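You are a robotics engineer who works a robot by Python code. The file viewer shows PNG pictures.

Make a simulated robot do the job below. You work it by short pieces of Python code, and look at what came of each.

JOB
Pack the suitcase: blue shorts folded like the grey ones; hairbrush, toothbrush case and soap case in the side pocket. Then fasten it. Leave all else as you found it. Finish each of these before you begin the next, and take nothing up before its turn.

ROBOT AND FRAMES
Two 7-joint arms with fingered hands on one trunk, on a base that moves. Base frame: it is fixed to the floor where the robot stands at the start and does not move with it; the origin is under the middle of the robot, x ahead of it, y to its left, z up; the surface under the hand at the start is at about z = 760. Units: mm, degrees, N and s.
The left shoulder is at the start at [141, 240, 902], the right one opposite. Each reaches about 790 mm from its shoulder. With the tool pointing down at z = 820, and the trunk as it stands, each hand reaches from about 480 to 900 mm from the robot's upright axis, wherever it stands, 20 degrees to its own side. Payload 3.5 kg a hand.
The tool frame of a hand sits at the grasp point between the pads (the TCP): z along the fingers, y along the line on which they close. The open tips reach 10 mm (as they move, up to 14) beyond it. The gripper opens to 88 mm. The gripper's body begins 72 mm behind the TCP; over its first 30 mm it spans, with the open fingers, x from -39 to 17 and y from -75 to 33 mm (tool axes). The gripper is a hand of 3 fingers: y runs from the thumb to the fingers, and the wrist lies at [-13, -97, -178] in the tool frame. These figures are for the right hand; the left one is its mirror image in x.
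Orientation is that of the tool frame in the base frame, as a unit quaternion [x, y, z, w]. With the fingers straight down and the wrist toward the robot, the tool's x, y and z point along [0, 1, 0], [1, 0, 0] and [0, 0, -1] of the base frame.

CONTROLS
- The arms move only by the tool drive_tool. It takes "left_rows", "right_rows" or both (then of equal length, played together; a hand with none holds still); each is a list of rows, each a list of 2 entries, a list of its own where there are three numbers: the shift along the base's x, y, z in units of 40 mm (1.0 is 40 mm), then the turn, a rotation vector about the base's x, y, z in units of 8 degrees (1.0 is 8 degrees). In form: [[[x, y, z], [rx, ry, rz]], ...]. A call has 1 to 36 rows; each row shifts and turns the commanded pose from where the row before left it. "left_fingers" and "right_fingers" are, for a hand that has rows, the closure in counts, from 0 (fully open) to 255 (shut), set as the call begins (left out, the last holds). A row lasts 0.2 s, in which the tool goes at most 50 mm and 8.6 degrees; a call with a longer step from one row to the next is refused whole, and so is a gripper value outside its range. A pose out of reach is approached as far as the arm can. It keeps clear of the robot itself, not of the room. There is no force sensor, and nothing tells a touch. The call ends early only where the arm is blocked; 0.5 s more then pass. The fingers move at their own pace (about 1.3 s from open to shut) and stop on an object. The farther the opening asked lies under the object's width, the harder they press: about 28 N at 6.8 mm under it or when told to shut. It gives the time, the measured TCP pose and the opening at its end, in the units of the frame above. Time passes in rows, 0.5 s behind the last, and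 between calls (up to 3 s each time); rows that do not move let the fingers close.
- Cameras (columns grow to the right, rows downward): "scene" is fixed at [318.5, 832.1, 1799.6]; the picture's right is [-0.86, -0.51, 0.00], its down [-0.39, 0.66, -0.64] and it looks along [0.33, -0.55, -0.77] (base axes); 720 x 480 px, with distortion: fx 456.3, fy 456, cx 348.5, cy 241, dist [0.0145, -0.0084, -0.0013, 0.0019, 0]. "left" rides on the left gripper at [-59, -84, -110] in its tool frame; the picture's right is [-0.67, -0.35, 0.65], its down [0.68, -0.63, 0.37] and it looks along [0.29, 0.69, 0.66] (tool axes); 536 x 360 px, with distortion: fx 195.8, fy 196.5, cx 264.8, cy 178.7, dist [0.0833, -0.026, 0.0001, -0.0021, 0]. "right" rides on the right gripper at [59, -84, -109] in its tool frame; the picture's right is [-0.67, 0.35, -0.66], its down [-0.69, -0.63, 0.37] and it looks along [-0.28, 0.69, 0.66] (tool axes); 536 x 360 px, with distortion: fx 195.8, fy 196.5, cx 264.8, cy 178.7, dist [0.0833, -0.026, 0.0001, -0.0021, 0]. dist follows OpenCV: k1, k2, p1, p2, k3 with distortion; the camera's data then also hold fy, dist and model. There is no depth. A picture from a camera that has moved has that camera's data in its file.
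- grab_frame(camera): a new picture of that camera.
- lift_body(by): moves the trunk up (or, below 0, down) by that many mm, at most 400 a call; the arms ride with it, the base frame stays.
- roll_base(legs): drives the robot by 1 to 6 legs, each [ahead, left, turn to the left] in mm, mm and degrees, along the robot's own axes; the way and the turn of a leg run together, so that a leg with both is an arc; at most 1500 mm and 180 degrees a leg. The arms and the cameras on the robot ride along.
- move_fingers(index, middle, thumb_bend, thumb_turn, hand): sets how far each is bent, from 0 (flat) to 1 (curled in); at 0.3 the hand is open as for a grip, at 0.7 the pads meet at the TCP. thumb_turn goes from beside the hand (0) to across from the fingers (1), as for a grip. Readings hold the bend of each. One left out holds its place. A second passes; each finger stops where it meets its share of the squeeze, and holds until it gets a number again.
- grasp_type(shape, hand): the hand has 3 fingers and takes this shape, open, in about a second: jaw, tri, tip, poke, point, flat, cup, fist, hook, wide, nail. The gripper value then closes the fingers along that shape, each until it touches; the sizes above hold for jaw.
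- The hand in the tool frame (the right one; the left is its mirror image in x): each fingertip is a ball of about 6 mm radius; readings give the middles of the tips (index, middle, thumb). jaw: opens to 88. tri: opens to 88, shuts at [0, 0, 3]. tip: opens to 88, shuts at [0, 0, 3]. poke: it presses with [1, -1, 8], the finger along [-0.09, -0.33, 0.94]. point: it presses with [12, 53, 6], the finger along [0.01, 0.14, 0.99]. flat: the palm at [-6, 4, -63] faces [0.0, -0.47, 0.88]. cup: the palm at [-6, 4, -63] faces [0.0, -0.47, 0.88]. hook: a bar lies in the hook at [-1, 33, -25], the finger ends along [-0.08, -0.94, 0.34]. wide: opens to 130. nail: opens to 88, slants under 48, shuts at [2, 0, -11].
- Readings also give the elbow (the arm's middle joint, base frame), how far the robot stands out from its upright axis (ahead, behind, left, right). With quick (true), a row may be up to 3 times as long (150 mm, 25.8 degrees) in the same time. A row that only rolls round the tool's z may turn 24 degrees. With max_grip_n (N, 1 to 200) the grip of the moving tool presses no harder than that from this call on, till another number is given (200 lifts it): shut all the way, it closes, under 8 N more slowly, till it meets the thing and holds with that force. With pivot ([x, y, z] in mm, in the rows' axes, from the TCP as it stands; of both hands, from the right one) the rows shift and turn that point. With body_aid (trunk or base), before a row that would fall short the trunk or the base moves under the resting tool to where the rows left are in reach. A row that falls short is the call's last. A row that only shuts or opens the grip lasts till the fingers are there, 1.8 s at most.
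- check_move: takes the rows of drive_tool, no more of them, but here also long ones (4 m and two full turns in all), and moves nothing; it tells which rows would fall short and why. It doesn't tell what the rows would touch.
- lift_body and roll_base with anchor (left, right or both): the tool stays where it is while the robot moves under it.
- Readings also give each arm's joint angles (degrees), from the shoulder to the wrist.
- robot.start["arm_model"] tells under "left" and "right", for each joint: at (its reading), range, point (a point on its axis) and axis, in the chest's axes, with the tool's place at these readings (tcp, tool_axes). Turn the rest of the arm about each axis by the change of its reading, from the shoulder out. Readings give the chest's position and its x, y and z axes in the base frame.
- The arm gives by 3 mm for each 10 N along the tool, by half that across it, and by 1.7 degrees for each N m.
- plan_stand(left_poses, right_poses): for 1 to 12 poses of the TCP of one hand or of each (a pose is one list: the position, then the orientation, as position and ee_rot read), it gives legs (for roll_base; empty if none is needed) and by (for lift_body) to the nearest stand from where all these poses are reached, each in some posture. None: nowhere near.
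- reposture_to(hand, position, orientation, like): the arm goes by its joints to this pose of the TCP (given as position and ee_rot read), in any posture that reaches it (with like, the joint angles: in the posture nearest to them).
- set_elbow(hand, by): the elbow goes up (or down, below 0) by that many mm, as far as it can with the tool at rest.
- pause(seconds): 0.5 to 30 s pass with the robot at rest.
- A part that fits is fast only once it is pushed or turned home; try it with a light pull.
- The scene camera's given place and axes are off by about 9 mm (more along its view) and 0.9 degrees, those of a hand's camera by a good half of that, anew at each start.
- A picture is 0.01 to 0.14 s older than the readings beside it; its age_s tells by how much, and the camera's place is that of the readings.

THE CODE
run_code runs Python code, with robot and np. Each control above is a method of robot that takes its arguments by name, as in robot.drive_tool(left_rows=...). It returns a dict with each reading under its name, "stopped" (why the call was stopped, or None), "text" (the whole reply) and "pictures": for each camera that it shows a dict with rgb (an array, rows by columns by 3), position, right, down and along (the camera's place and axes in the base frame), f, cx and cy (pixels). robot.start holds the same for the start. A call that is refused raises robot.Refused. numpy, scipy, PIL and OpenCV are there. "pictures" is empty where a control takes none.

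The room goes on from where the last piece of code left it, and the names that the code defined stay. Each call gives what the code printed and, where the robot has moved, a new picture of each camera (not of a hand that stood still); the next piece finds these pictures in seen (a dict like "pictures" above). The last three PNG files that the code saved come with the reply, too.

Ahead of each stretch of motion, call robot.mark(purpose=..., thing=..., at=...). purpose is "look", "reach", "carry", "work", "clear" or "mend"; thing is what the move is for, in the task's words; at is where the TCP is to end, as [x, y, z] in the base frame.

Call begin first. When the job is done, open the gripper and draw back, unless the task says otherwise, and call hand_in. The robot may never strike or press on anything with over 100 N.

Request:
begin()

```text
The code runs in /workdir/runs/start0.
t: 0.0
left_position: [405.8, 388.3, 992.8]
left_ee_rot: [0.707, 0.707, 0.0, 0.0]
left_opening: 88.0
left_shape: jaw
left_bend: [0.3, 0.3, 0.3, 0.97]
left_fingertips: [[-4.4, 48.7, 2.2], [8.5, 49.8, 3.0], [0.4, -50.5, 0.6]]
left_joint angles: [-14.7, 96.7, 99.4, 117.2, 153.3, -132.9, 84.2]
left_elbow: [160.1, 533.9, 962.3]
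right_position: [555.1, -74.7, 959.5]
right_ee_rot: [0.707, 0.707, -0.001, -0.001]
right_opening: 87.6
right_shape: jaw
right_bend: [0.3, 0.3, 0.3, 0.97]
right_fingertips: [[4.3, 48.6, 2.4], [-8.4, 50.7, 3.2], [0.7, -50.1, 1.2]]
right_joint angles: [154.3, 64.6, -87.2, 110.3, -119.4, 103.2, -133.8]
right_elbow: [372.4, -365.2, 1106.9]
trunk travel left (down, up): [-25.0, 430.0]
robot x, y, heading: [-2.4, 1.0, -0.2]
stands out: [619.0, 249.0, 603.0, 422.0]
chest position: [114.1, 0.7, 914.9]
chest axes: [[0.8842, -0.0005, -0.467], [0.0, 1.0, -0.0011], [0.467, 0.001, 0.8842]]
at 0 s; pictures: scene, right, left
```

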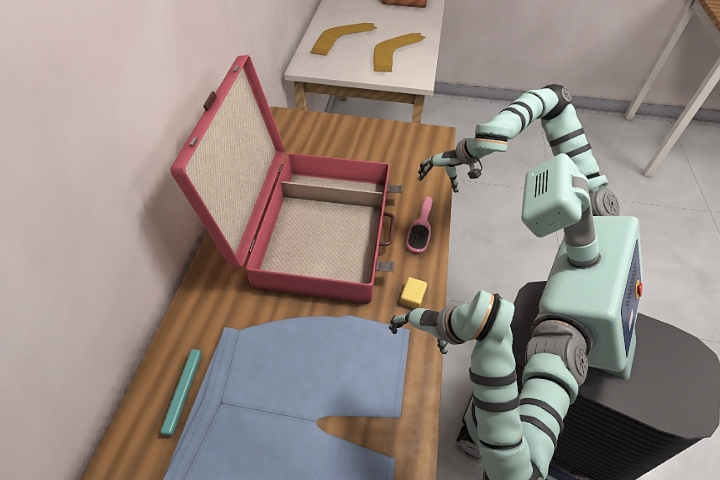

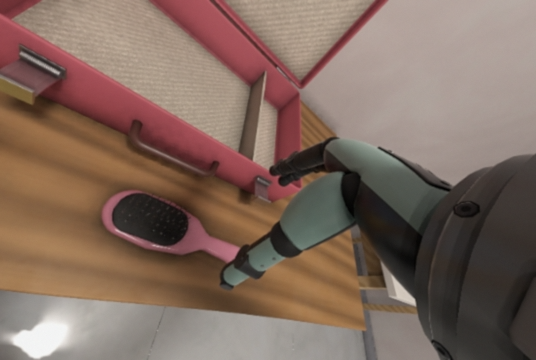

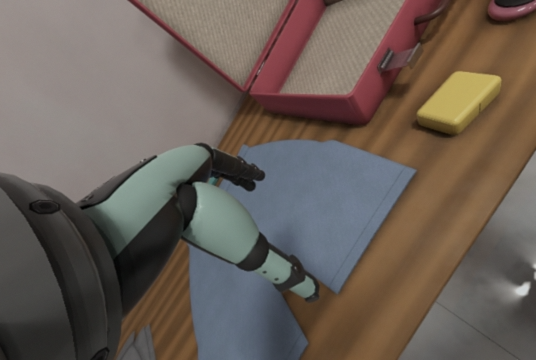

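```python
import numpy as np, cv2
from PIL import Image
print(robot.start.keys())
P=robot.start['pictures']
for k,v in P.items():
    print(k,{a:(b if a!='rgb' else b.shape) for a,b in v.items()})
def save(img,name,s=2,box=None):
    im=Image.fromarray(img)
    if box: im=im.crop(box)
    im=im.resize((int(im.width*s),int(im.height*s)),Image.LANCZOS); im.save(name)
save(P['scene']['rgb'],'s0.png',2)
save(P['left']['rgb'],'l0.png',2.5)
save(P['right']['rgb'],'r0.png',2.5)
print(robot.start['arm_model'])
print(robot.start['text'])
```

```text
dict_keys(['stopped', 'text', 't', 'left_position', 'left_ee_rot', 'left_opening', 'left_shape', 'left_bend', 'left_fingertips', 'left_joint angles', 'left_elbow', 'right_position', 'right_ee_rot', 'right_opening', 'right_shape', 'right_bend', 'right_fingertips', 'right_joint angles', 'right_elbow', 'trunk travel left (down, up)', 'robot x, y, heading', 'stands out', 'chest position', 'chest axes', 'pictures', 'arm_model'])
scene {'position': array([ 318.5,  832.1, 1799.6]), 'right': array([-0.8591, -0.5117,  0.    ]), 'down': array([-0.392 ,  0.658 , -0.6429]), 'along': array([ 0.329 , -0.5524, -0.7659]), 'f': 456.3, 'cx': 348.5, 'cy': 241.0, 'fy': 456.0, 'dist': array([ 0.0145, -0.0084, -0.0013,  0.0019,  0.    ]), 'model': 'radial', 'age_s': 0.078, 'rgb': (480, 720, 3)}
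right {'position': array([ 472.3,  -14.6, 1071.1]), 'right': array([ 0.348 , -0.6694,  0.6563]), 'down': array([-0.6303, -0.6854, -0.3649]), 'along': array([ 0.6941, -0.2867, -0.6605]), 'f': 195.8, 'cx': 264.8, 'cy': 178.7, 'fy': 196.5, 'dist': array([ 0.0833, -0.026 ,  0.0001, -0.0021,  0.    ]), 'model': 'radial', 'age_s': 0.07, 'rgb': (360, 536, 3)}
left {'position': array([ 321. ,  330. , 1101.8]), 'right': array([-0.3492, -0.6703, -0.6548]), 'down': array([-0.629 ,  0.6856, -0.3666]), 'along': array([ 0.6946,  0.2838, -0.661 ]), 'f': 195.8, 'cx': 264.8, 'cy': 178.7, 'fy': 196.5, 'dist': array([ 0.0833, -0.026 ,  0.0001, -0.0021,  0.    ]), 'model': 'radial', 'age_s': 0.068, 'rgb': (360, 536, 3)}
{'left': {'at': [-14.75, 96.66, 99.43, 117.21, 153.33, -132.92, 84.18], 'range': [[-66.0, 170.0], [-23.0, 147.0], [-147.0, 147.0], [2.0, 144.0], [-164.0, 164.0], [-164.0, 164.0], [-172.0, 172.0]], 'point': [[35.3, 172.0, -0.1], [30.2, 239.2, 0.5], [25.9, 328.8, 11.6], [18.3, 534.3, 66.0], [27.0, 507.1, 157.6], [45.7, 398.6, 317.7], [95.6, 398.6, 294.5]], 'axis': [[0.0019, -0.9551, -0.2964], [0.9681, 0.0759, -0.2386], [0.0476, -0.9913, -0.1225], [0.9953, 0.0574, -0.0775], [-0.0963, 0.5585, -0.8239], [-0.8168, -0.0867, -0.5704], [-0.9068, -0.0006, 0.4216]], 'slides': [False, False, False, False, False, False, False], 'tcp': [214.9, 386.1, 206.4], 'tool_axes': [[0.0001, 1.0, 0.0017], [0.8825, -0.0009, 0.4704], [0.4704, 0.0014, -0.8824]]}, 'right': {'at': [154.26, 64.57, -87.21, 110.33, -119.36, 103.23, -133.78], 'range': [[-66.0, 170.0], [-23.0, 147.0], [-147.0, 147.0], [2.0, 144.0], [-164.0, 164.0], [-164.0, 164.0], [-172.0, 172.0]], 'point': [[35.5, -174.0, -0.5], [44.0, -230.2, 35.7], [70.3, -277.5, 108.0], [139.4, -363.4, 290.0], [164.2, -279.7, 329.8], [194.3, -89.8, 358.7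], [244.2, -89.8, 335.5]], 'axis': [[-0.0009, -0.9556, 0.2946], [0.9027, -0.1275, -0.4109], [0.2906, -0.5234, 0.801], [-0.9171, 0.0863, 0.3892], [0.1549, 0.9767, 0.1484], [0.1896, 0.6001, -0.7772], [0.9067, 0.0007, -0.4219]], 'slides': [False, False, False, False, False, False, False], 'tcp': [363.4, -77.0, 247.3], 'tool_axes': [[-0.0003, 1.0, 0.0011], [0.8826, -0.0003, 0.4702], [0.4702, 0.0011, -0.8826]]}}
t: 0.0
left_position: [405.8, 388.3, 992.8]
left_ee_rot: [0.707, 0.707, 0.0, 0.0]
left_opening: 88.0
left_shape: jaw
left_bend: [0.3, 0.3, 0.3, 0.97]
left_fingertips: [[-4.4, 48.7, 2.2], [8.5, 49.8, 3.0], [0.4, -50.5, 0.6]]
left_joint angles: [-14.7, 96.7, 99.4, 117.2, 153.3, -132.9, 84.2]
left_elbow: [160.1, 533.9, 962.3]
right_position: [555.1, -74.7, 959.5]
right_ee_rot: [0.707, 0.707, -0.001, -0.001]
right_opening: 87.6
right_shape: jaw
right_bend: [0.3, 0.3, 0.3, 0.97]
right_fingertips: [[4.3, 48.6, 2.4], [-8.4, 50.7, 3.2], [0.7, -50.1, 1.2]]
right_joint angles: [154.3, 64.6, -87.2, 110.3, -119.4, 103.2, -133.8]
right_elbow: [372.4, -365.2, 1106.9]
trunk travel left (down, up): [-25.0, 430.0]
robot x, y, heading: [-2.4, 1.0, -0.2]
stands out: [619.0, 249.0, 603.0, 422.0]
chest position: [114.1, 0.7, 914.9]
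chest axes: [[0.8842, -0.0005, -0.467], [0.0, 1.0, -0.0011], [0.467, 0.001, 0.8842]]
at 0 s; pictures: s0.png, l0.png, r0.png
```

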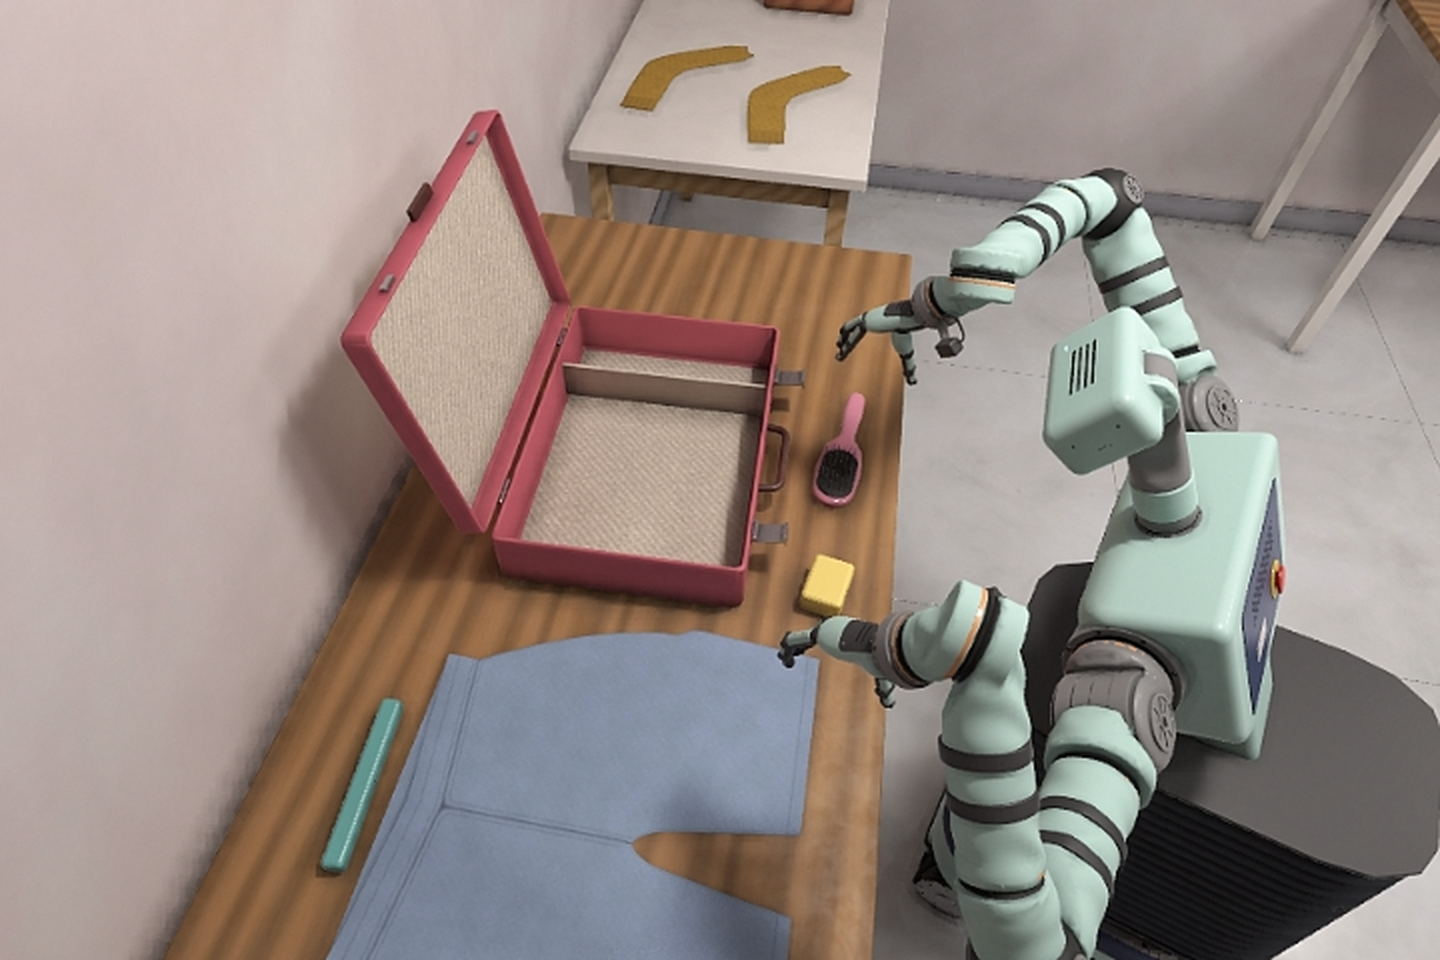

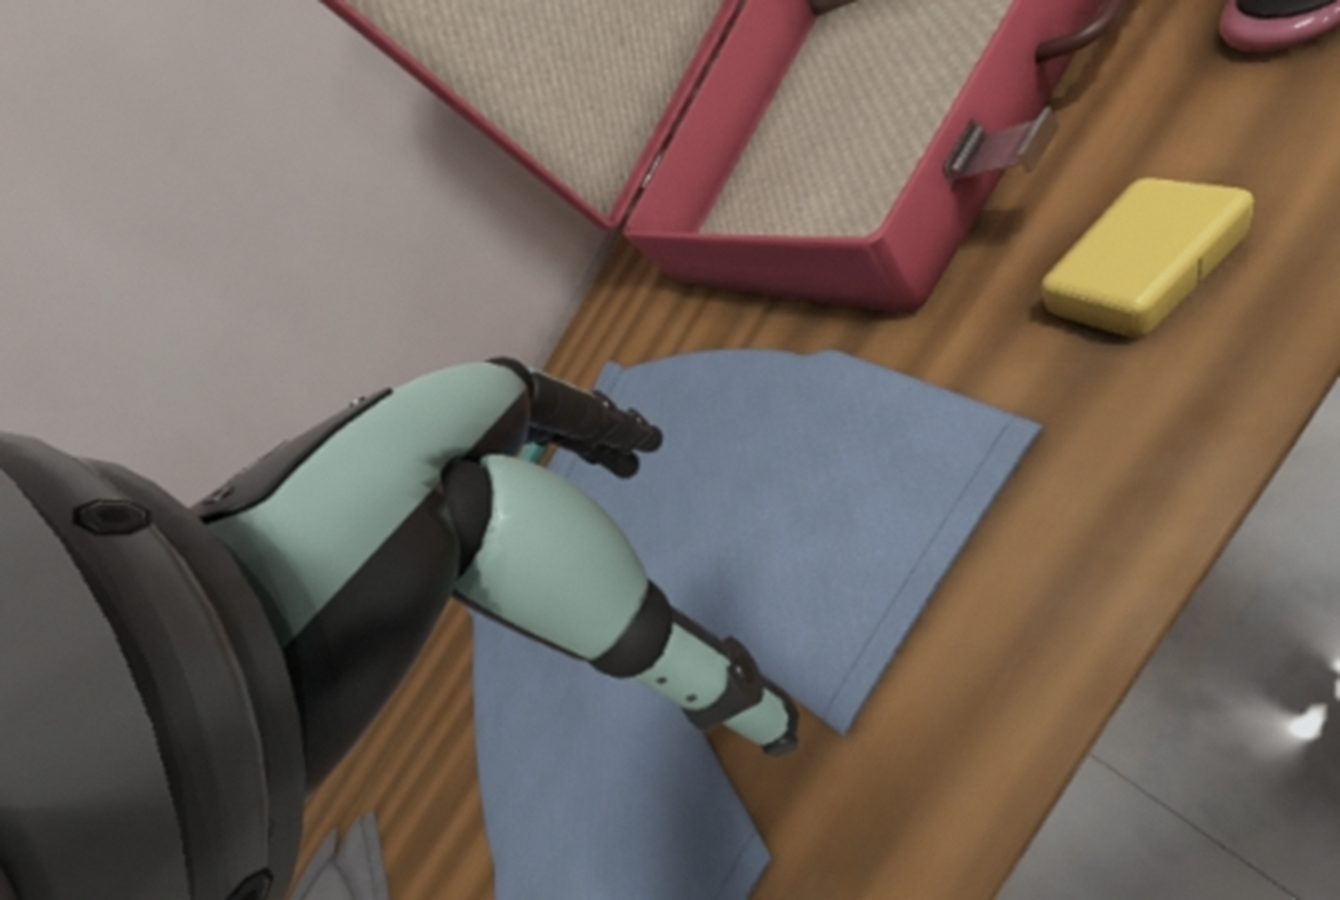

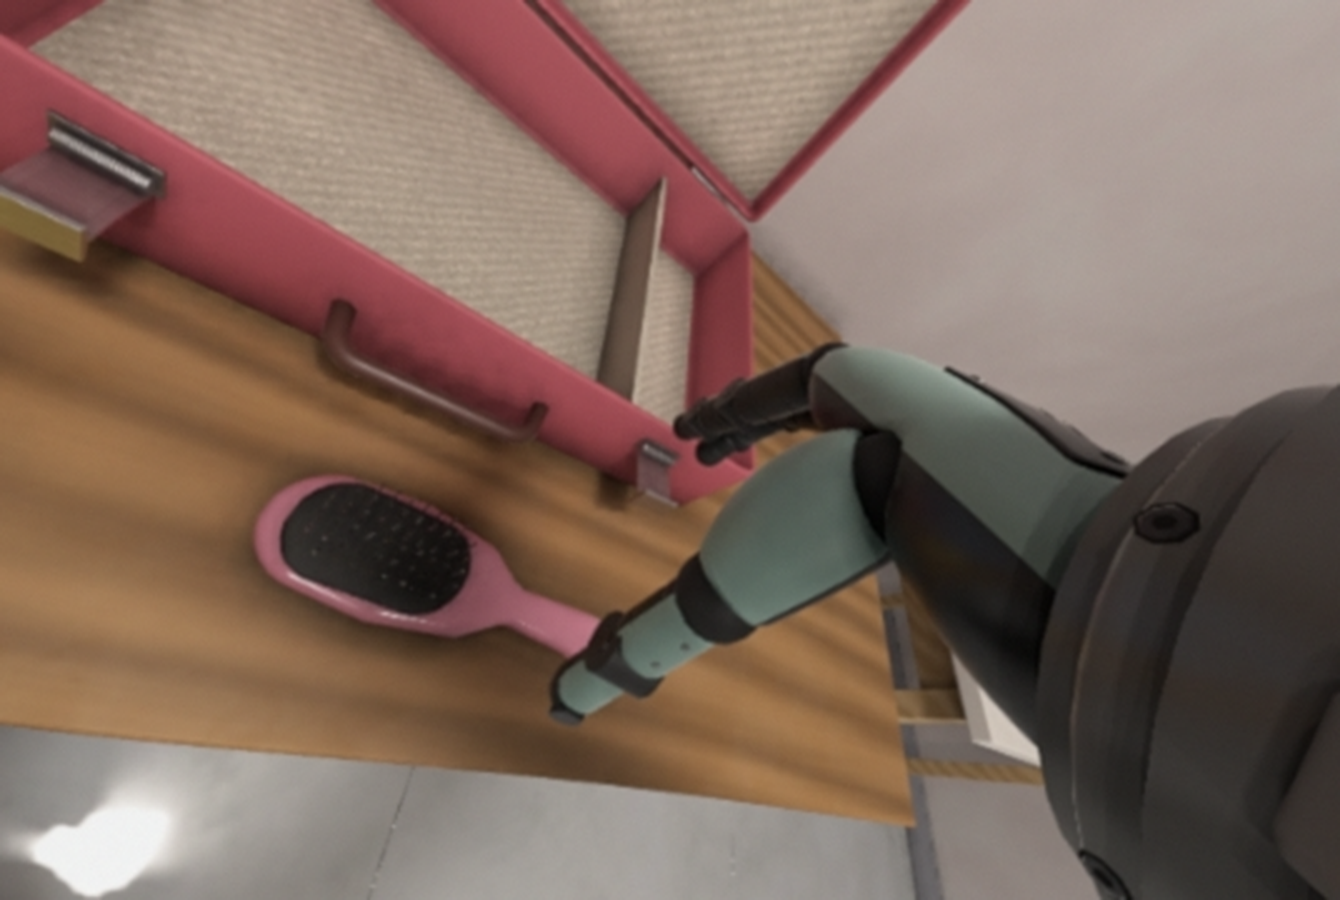

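```python
from scipy.spatial.transform import Rotation as Rot
def K(c): return np.array([[c['f'],0,c['cx']],[0,c['fy'],c['cy']],[0,0,1.]])
def RM(c): return np.array([c['right'],c['down'],c['along']])
def proj(c,pts):
    pts=np.asarray(pts,float).reshape(-1,3)
    q=(pts-c['position'])@RM(c).T
    x=q[:,0]/q[:,2]; y=q[:,1]/q[:,2]
    k1,k2,p1,p2,k3=c['dist']; r2=x*x+y*y
    d=1+k1*r2+k2*r2*r2+k3*r2**3
    xd=x*d+2*p1*x*y+p2*(r2+2*x*x); yd=y*d+p1*(r2+2*y*y)+2*p2*x*y
    uv=np.stack([c['f']*xd+c['cx'],c['fy']*yd+c['cy']],1)
    uv[(q[:,2]<=1)|(r2>3.2)]=-1e4
    return uv
def ray(c,u,v):
    p=cv2.undistortPointsIter(np.array([[[u,v]]],float),K(c),np.array(c['dist']),None,None,(3,100,1e-9))[0,0]
    d=np.array([p[0],p[1],1])@RM(c); return d/np.linalg.norm(d)
def bp(c,u,v,z=760):
    d=ray(c,u,v); return c['position']+d*(z-c['position'][2])/d[2]
def tri(obs):
    A=np.zeros((3,3));b=np.zeros(3)
    for c,u,v in obs:
        d=ray(c,u,v);M=np.eye(3)-np.outer(d,d);A+=M;b+=M@c['position']
    p=np.linalg.solve(A,b)
    return p,[round(float(np.linalg.norm(np.cross(p-c['position'],ray(c,u,v)))),1) for c,u,v in obs]
def ortho(c,name,xr=(350,1150),yr=(-400,1200),z=760,s=1.0,grid=100,ret=False):
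    # picture: up = +x, left = +y
    H=int((xr[1]-xr[0])*s);W=int((yr[1]-yr[0])*s)
    xs=xr[1]-(np.arange(H)+.5)/s; ys=yr[1]-(np.arange(W)+.5)/s
    X,Y=np.meshgrid(xs,ys,indexing='ij')
    uv=proj(c,np.stack([X.ravel(),Y.ravel(),np.full(X.size,z)],1)).astype(np.float32)
    im=cv2.remap(c['rgb'],uv[:,0].reshape(H,W),uv[:,1].reshape(H,W),cv2.INTER_CUBIC)
    im=np.ascontiguousarray(im)
    if grid:
        ov=im.copy()
        for x in range(int(np.ceil(xr[0]/grid))*grid,int(xr[1])+1,grid):
            r=int((xr[1]-x)*s);cv2.line(ov,(0,r),(W,r),(255,255,0),1);cv2.putText(im,str(x),(2,r-2),0,.45,(255,255,255),1);cv2.putText(ov,str(x),(2,r-2),0,.45,(255,255,255),1)
        for y in range(int(np.ceil(yr[0]/grid))*grid,int(yr[1])+1,grid):
            r=int((yr[1]-y)*s);cv2.line(ov,(r,0),(r,H),(255,255,0),1);cv2.putText(im,str(y),(r+2,12),0,.45,(255,255,255),1);cv2.putText(ov,str(y),(r+2,12),0,.45,(255,255,255),1)
        im=cv2.addWeighted(im,.7,ov,.3,0)
    if name: Image.fromarray(im).save(name)
    if ret: return im
ortho(P['scene'],'o1.png',xr=(250,1250))
ortho(P['left'],'o2.png',xr=(250,1250))
ortho(P['right'],'o3.png',xr=(250,1250))
```

```text
at 0 s; pictures: o1.png, o2.png, o3.png
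```

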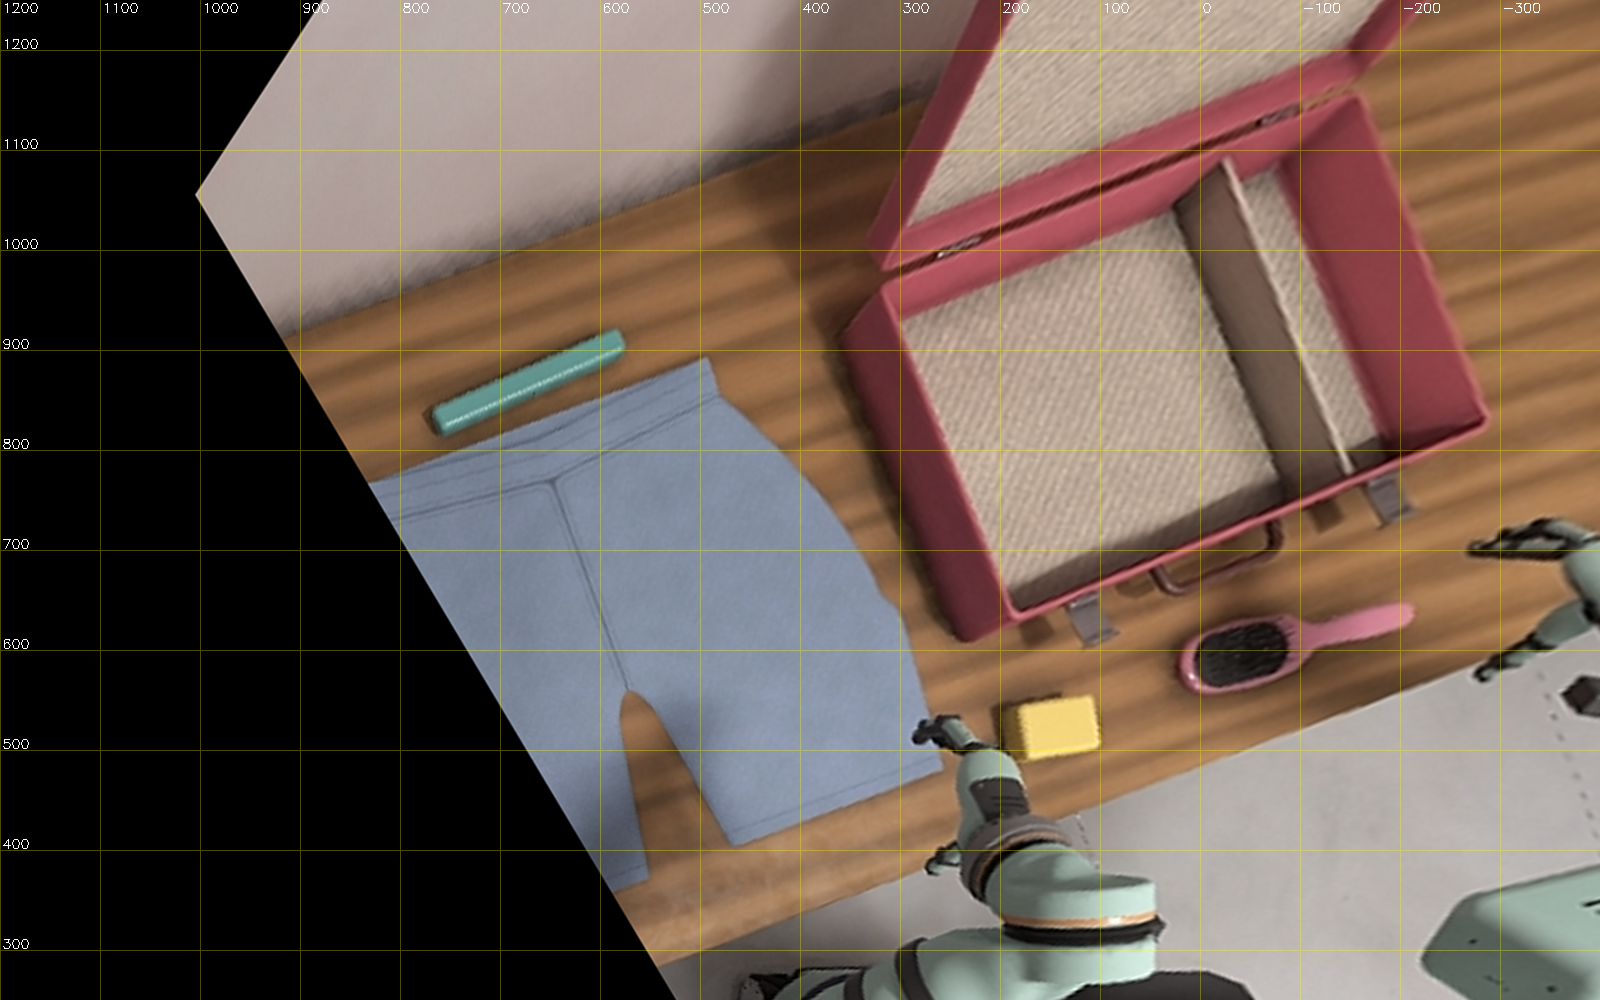

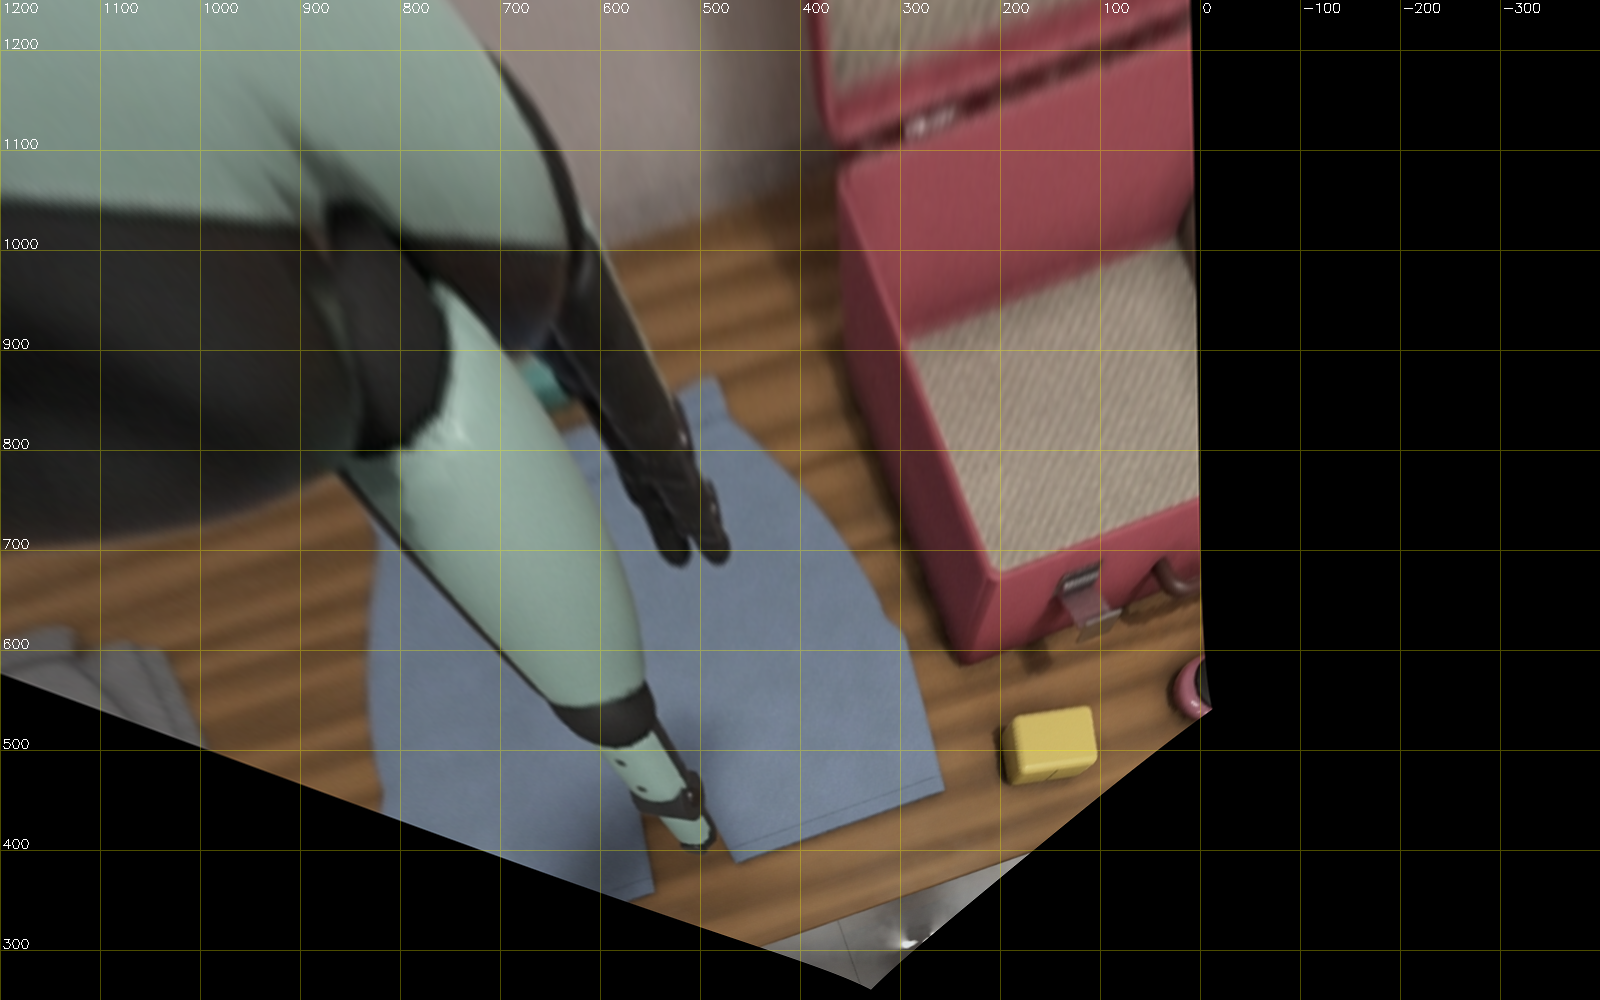

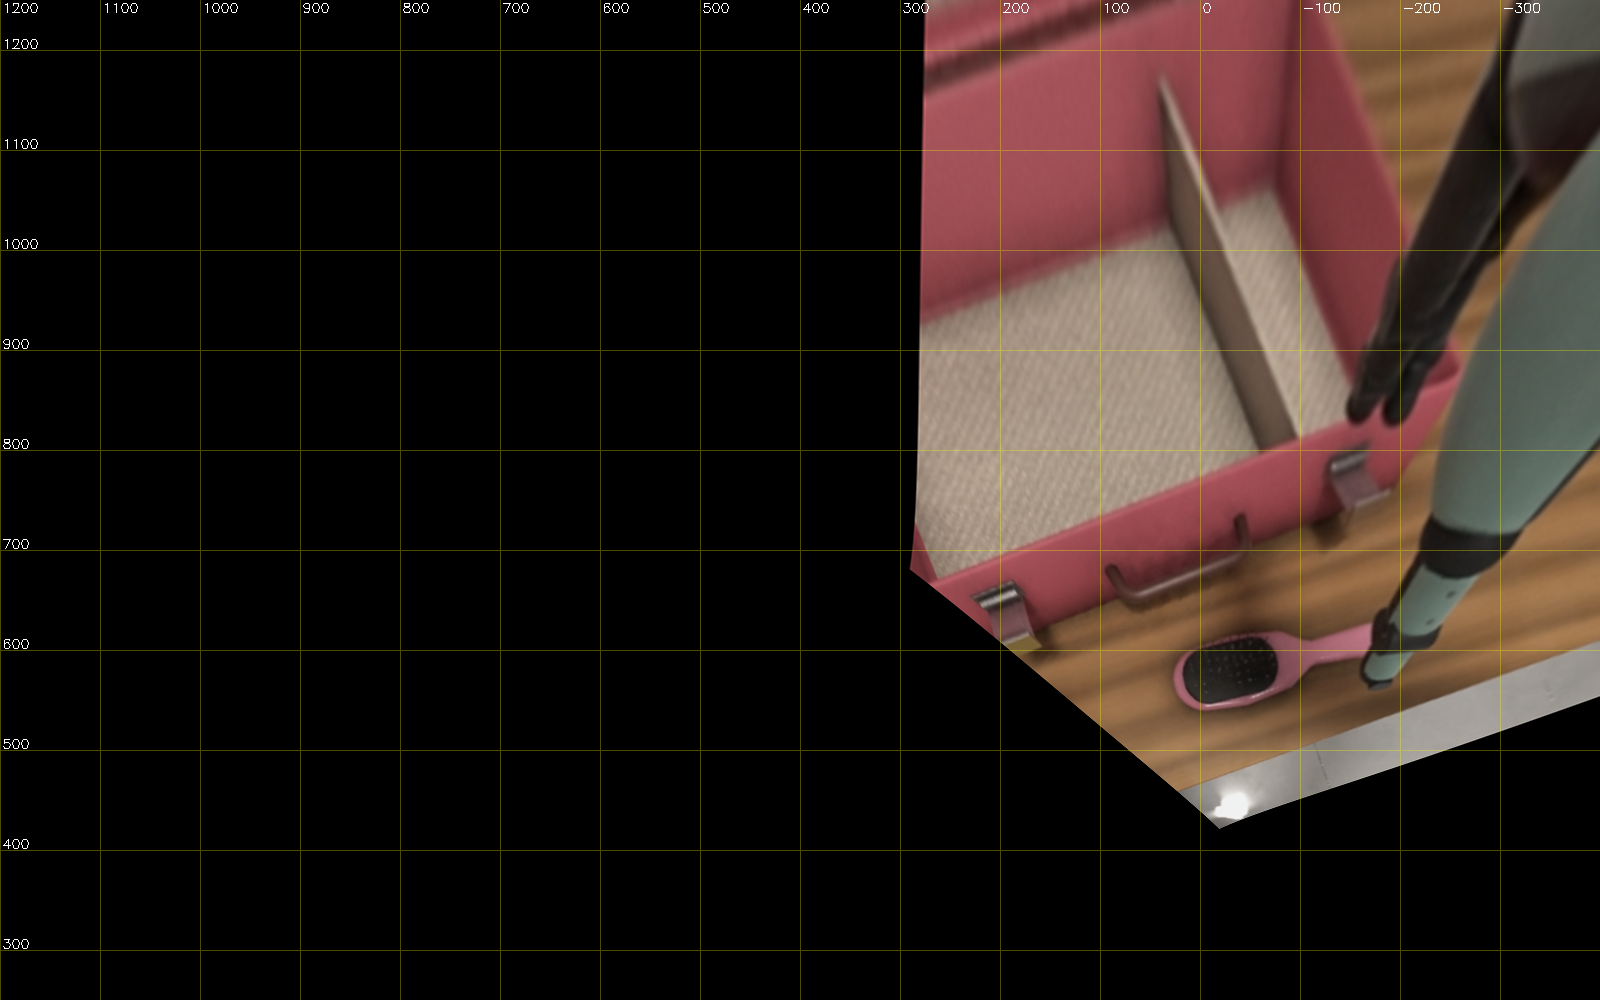

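```python
def toolpts(r,h,pts):
    R=Rot.from_quat(r[h+'_ee_rot']).as_matrix()
    return np.array(r[h+'_position'])+np.asarray(pts,float).reshape(-1,3)@R.T
def crop(c,box,name,s=5,pts=None,ticks=20):
    im=Image.fromarray(c['rgb']).crop(box); im=im.resize((int(im.width*s),int(im.height*s)),Image.BICUBIC)
    a=np.ascontiguousarray(np.array(im))
    if ticks:
        for u in range(int(np.ceil(box[0]/ticks))*ticks,box[2],ticks):
            x=int((u-box[0]+.5)*s); cv2.line(a,(x,0),(x,8),(255,255,0),1); cv2.putText(a,str(u),(x-12,20),0,.4,(255,255,0),1)
        for v in range(int(np.ceil(box[1]/ticks))*ticks,box[3],ticks):
            y=int((v-box[1]+.5)*s); cv2.line(a,(0,y),(8,y),(255,255,0),1); cv2.putText(a,str(v),(10,y+4),0,.4,(255,255,0),1)
    if pts is not None:
        for u,v in proj(c,pts):
            cv2.circle(a,(int((u-box[0]+.5)*s),int((v-box[1]+.5)*s)),3,(0,255,0),-1)
    Image.fromarray(a).save(name)
S=robot.start
tips=np.vstack([toolpts(S,'left',S['left_fingertips']),toolpts(S,'right',S['right_fingertips'])])
print(proj(P['scene'],tips))
print(proj(P['left'],tips[:3]),proj(P['right'],tips[3:]))
crop(P['scene'],(340,140,500,370),'a.png',s=5,pts=tips)
crop(P['scene'],(160,40,420,320),'b.png',s=4.5)
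crop(P['scene'],(420,250,720,480),'c.png',s=4)
```

```text
[[404.87671005 326.97411419]
 [401.45609172 331.87261081]
 [450.54902562 352.01754012]
 [428.60102371 180.48338132]
 [429.79612113 177.70727965]
 [463.61872461 192.24859647]]
[[254.07762693 171.92889286]
 [245.40979888 181.01478925]
 [300.90747625 283.387473  ]] [[273.55912399 175.55436935]
 [282.35378834 183.6646815 ]
 [224.56247559 286.77394401]]
at 0 s; pictures: a.png, b.png, c.png
```

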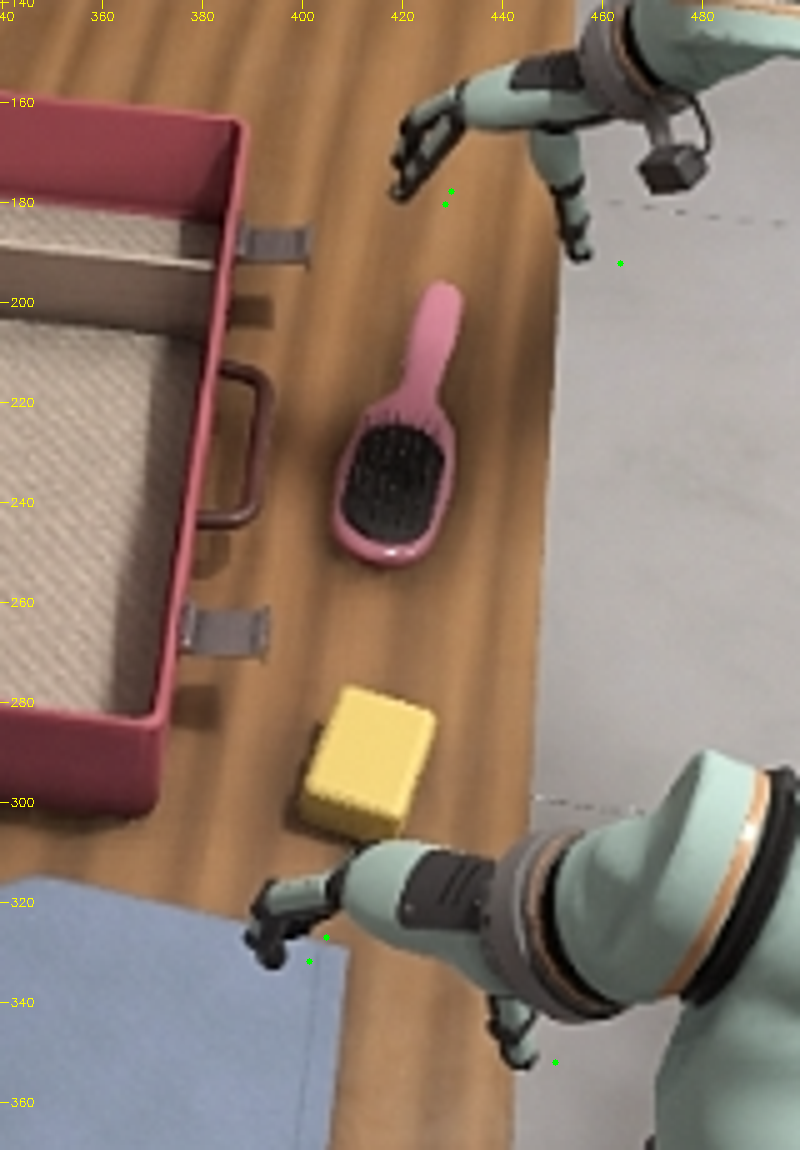

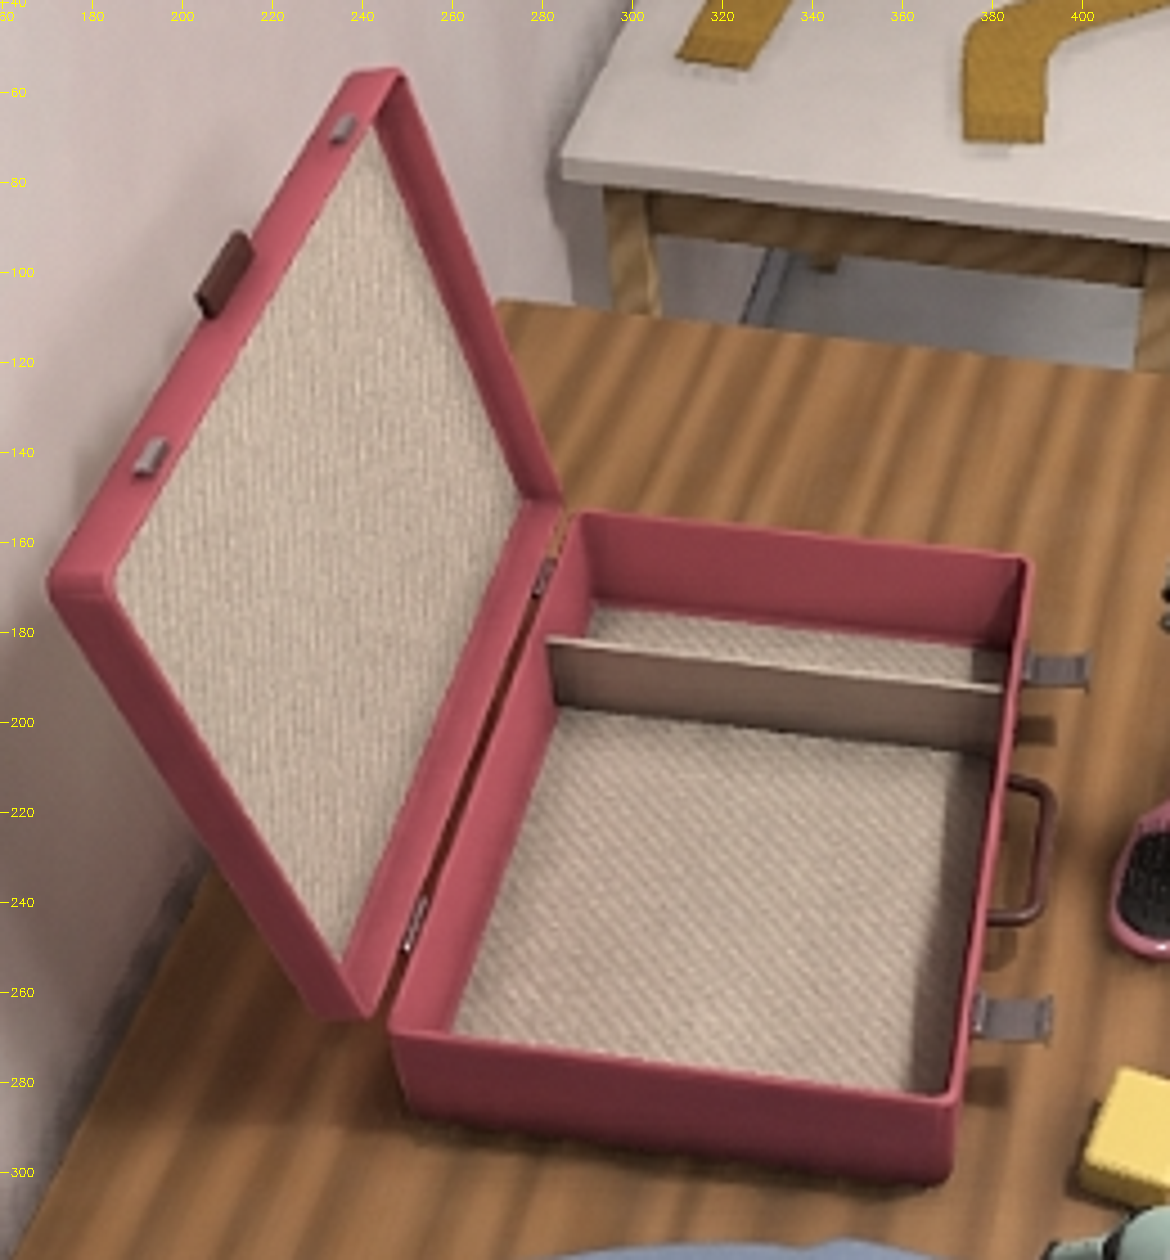

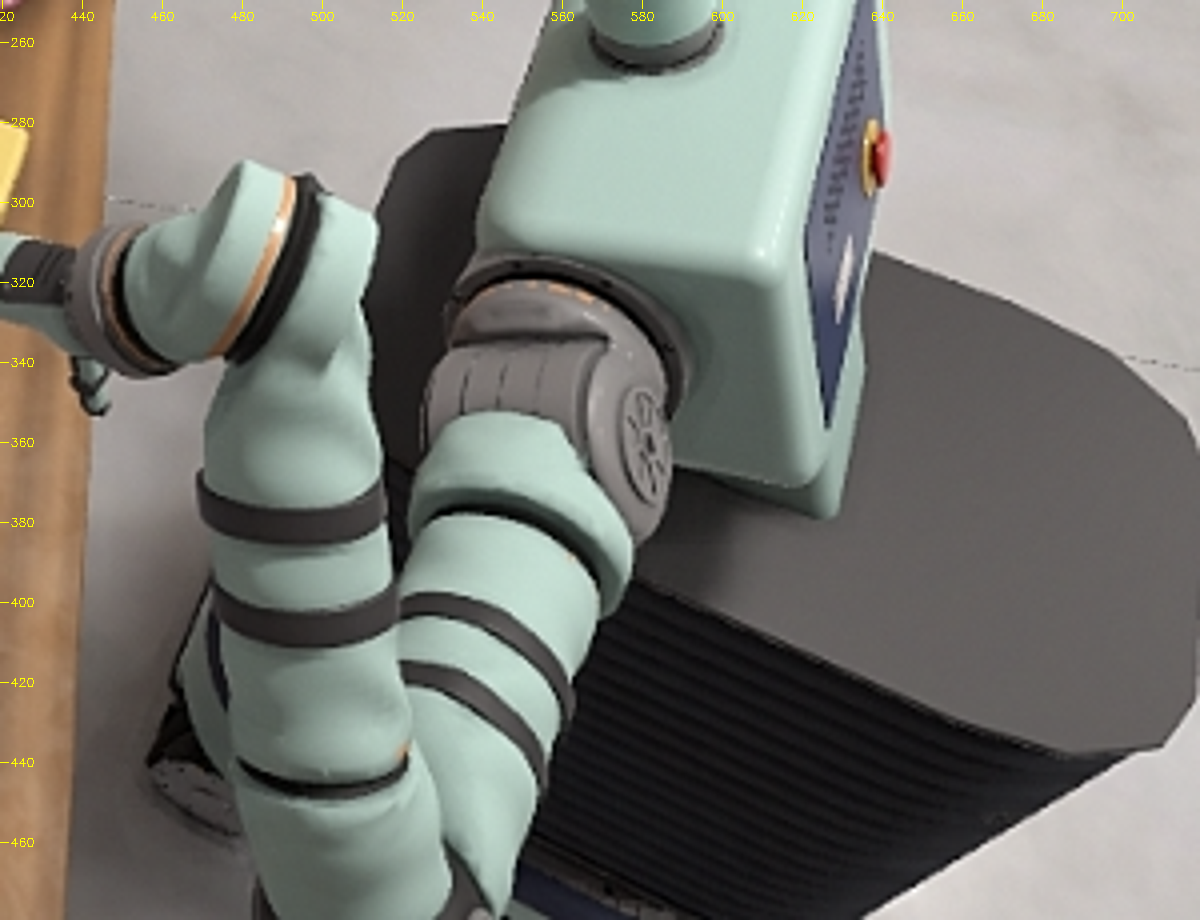

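```python
crop(P['left'],(220,0,536,200),'a.png',s=5,pts=tips[:3])
crop(P['left'],(220,160,460,360),'b.png',s=5,pts=tips[:3])
crop(P['right'],(0,30,320,300),'c.png',s=4.5,pts=tips[3:])
```

```text
at 0 s; pictures: a.png, b.png, c.png
```

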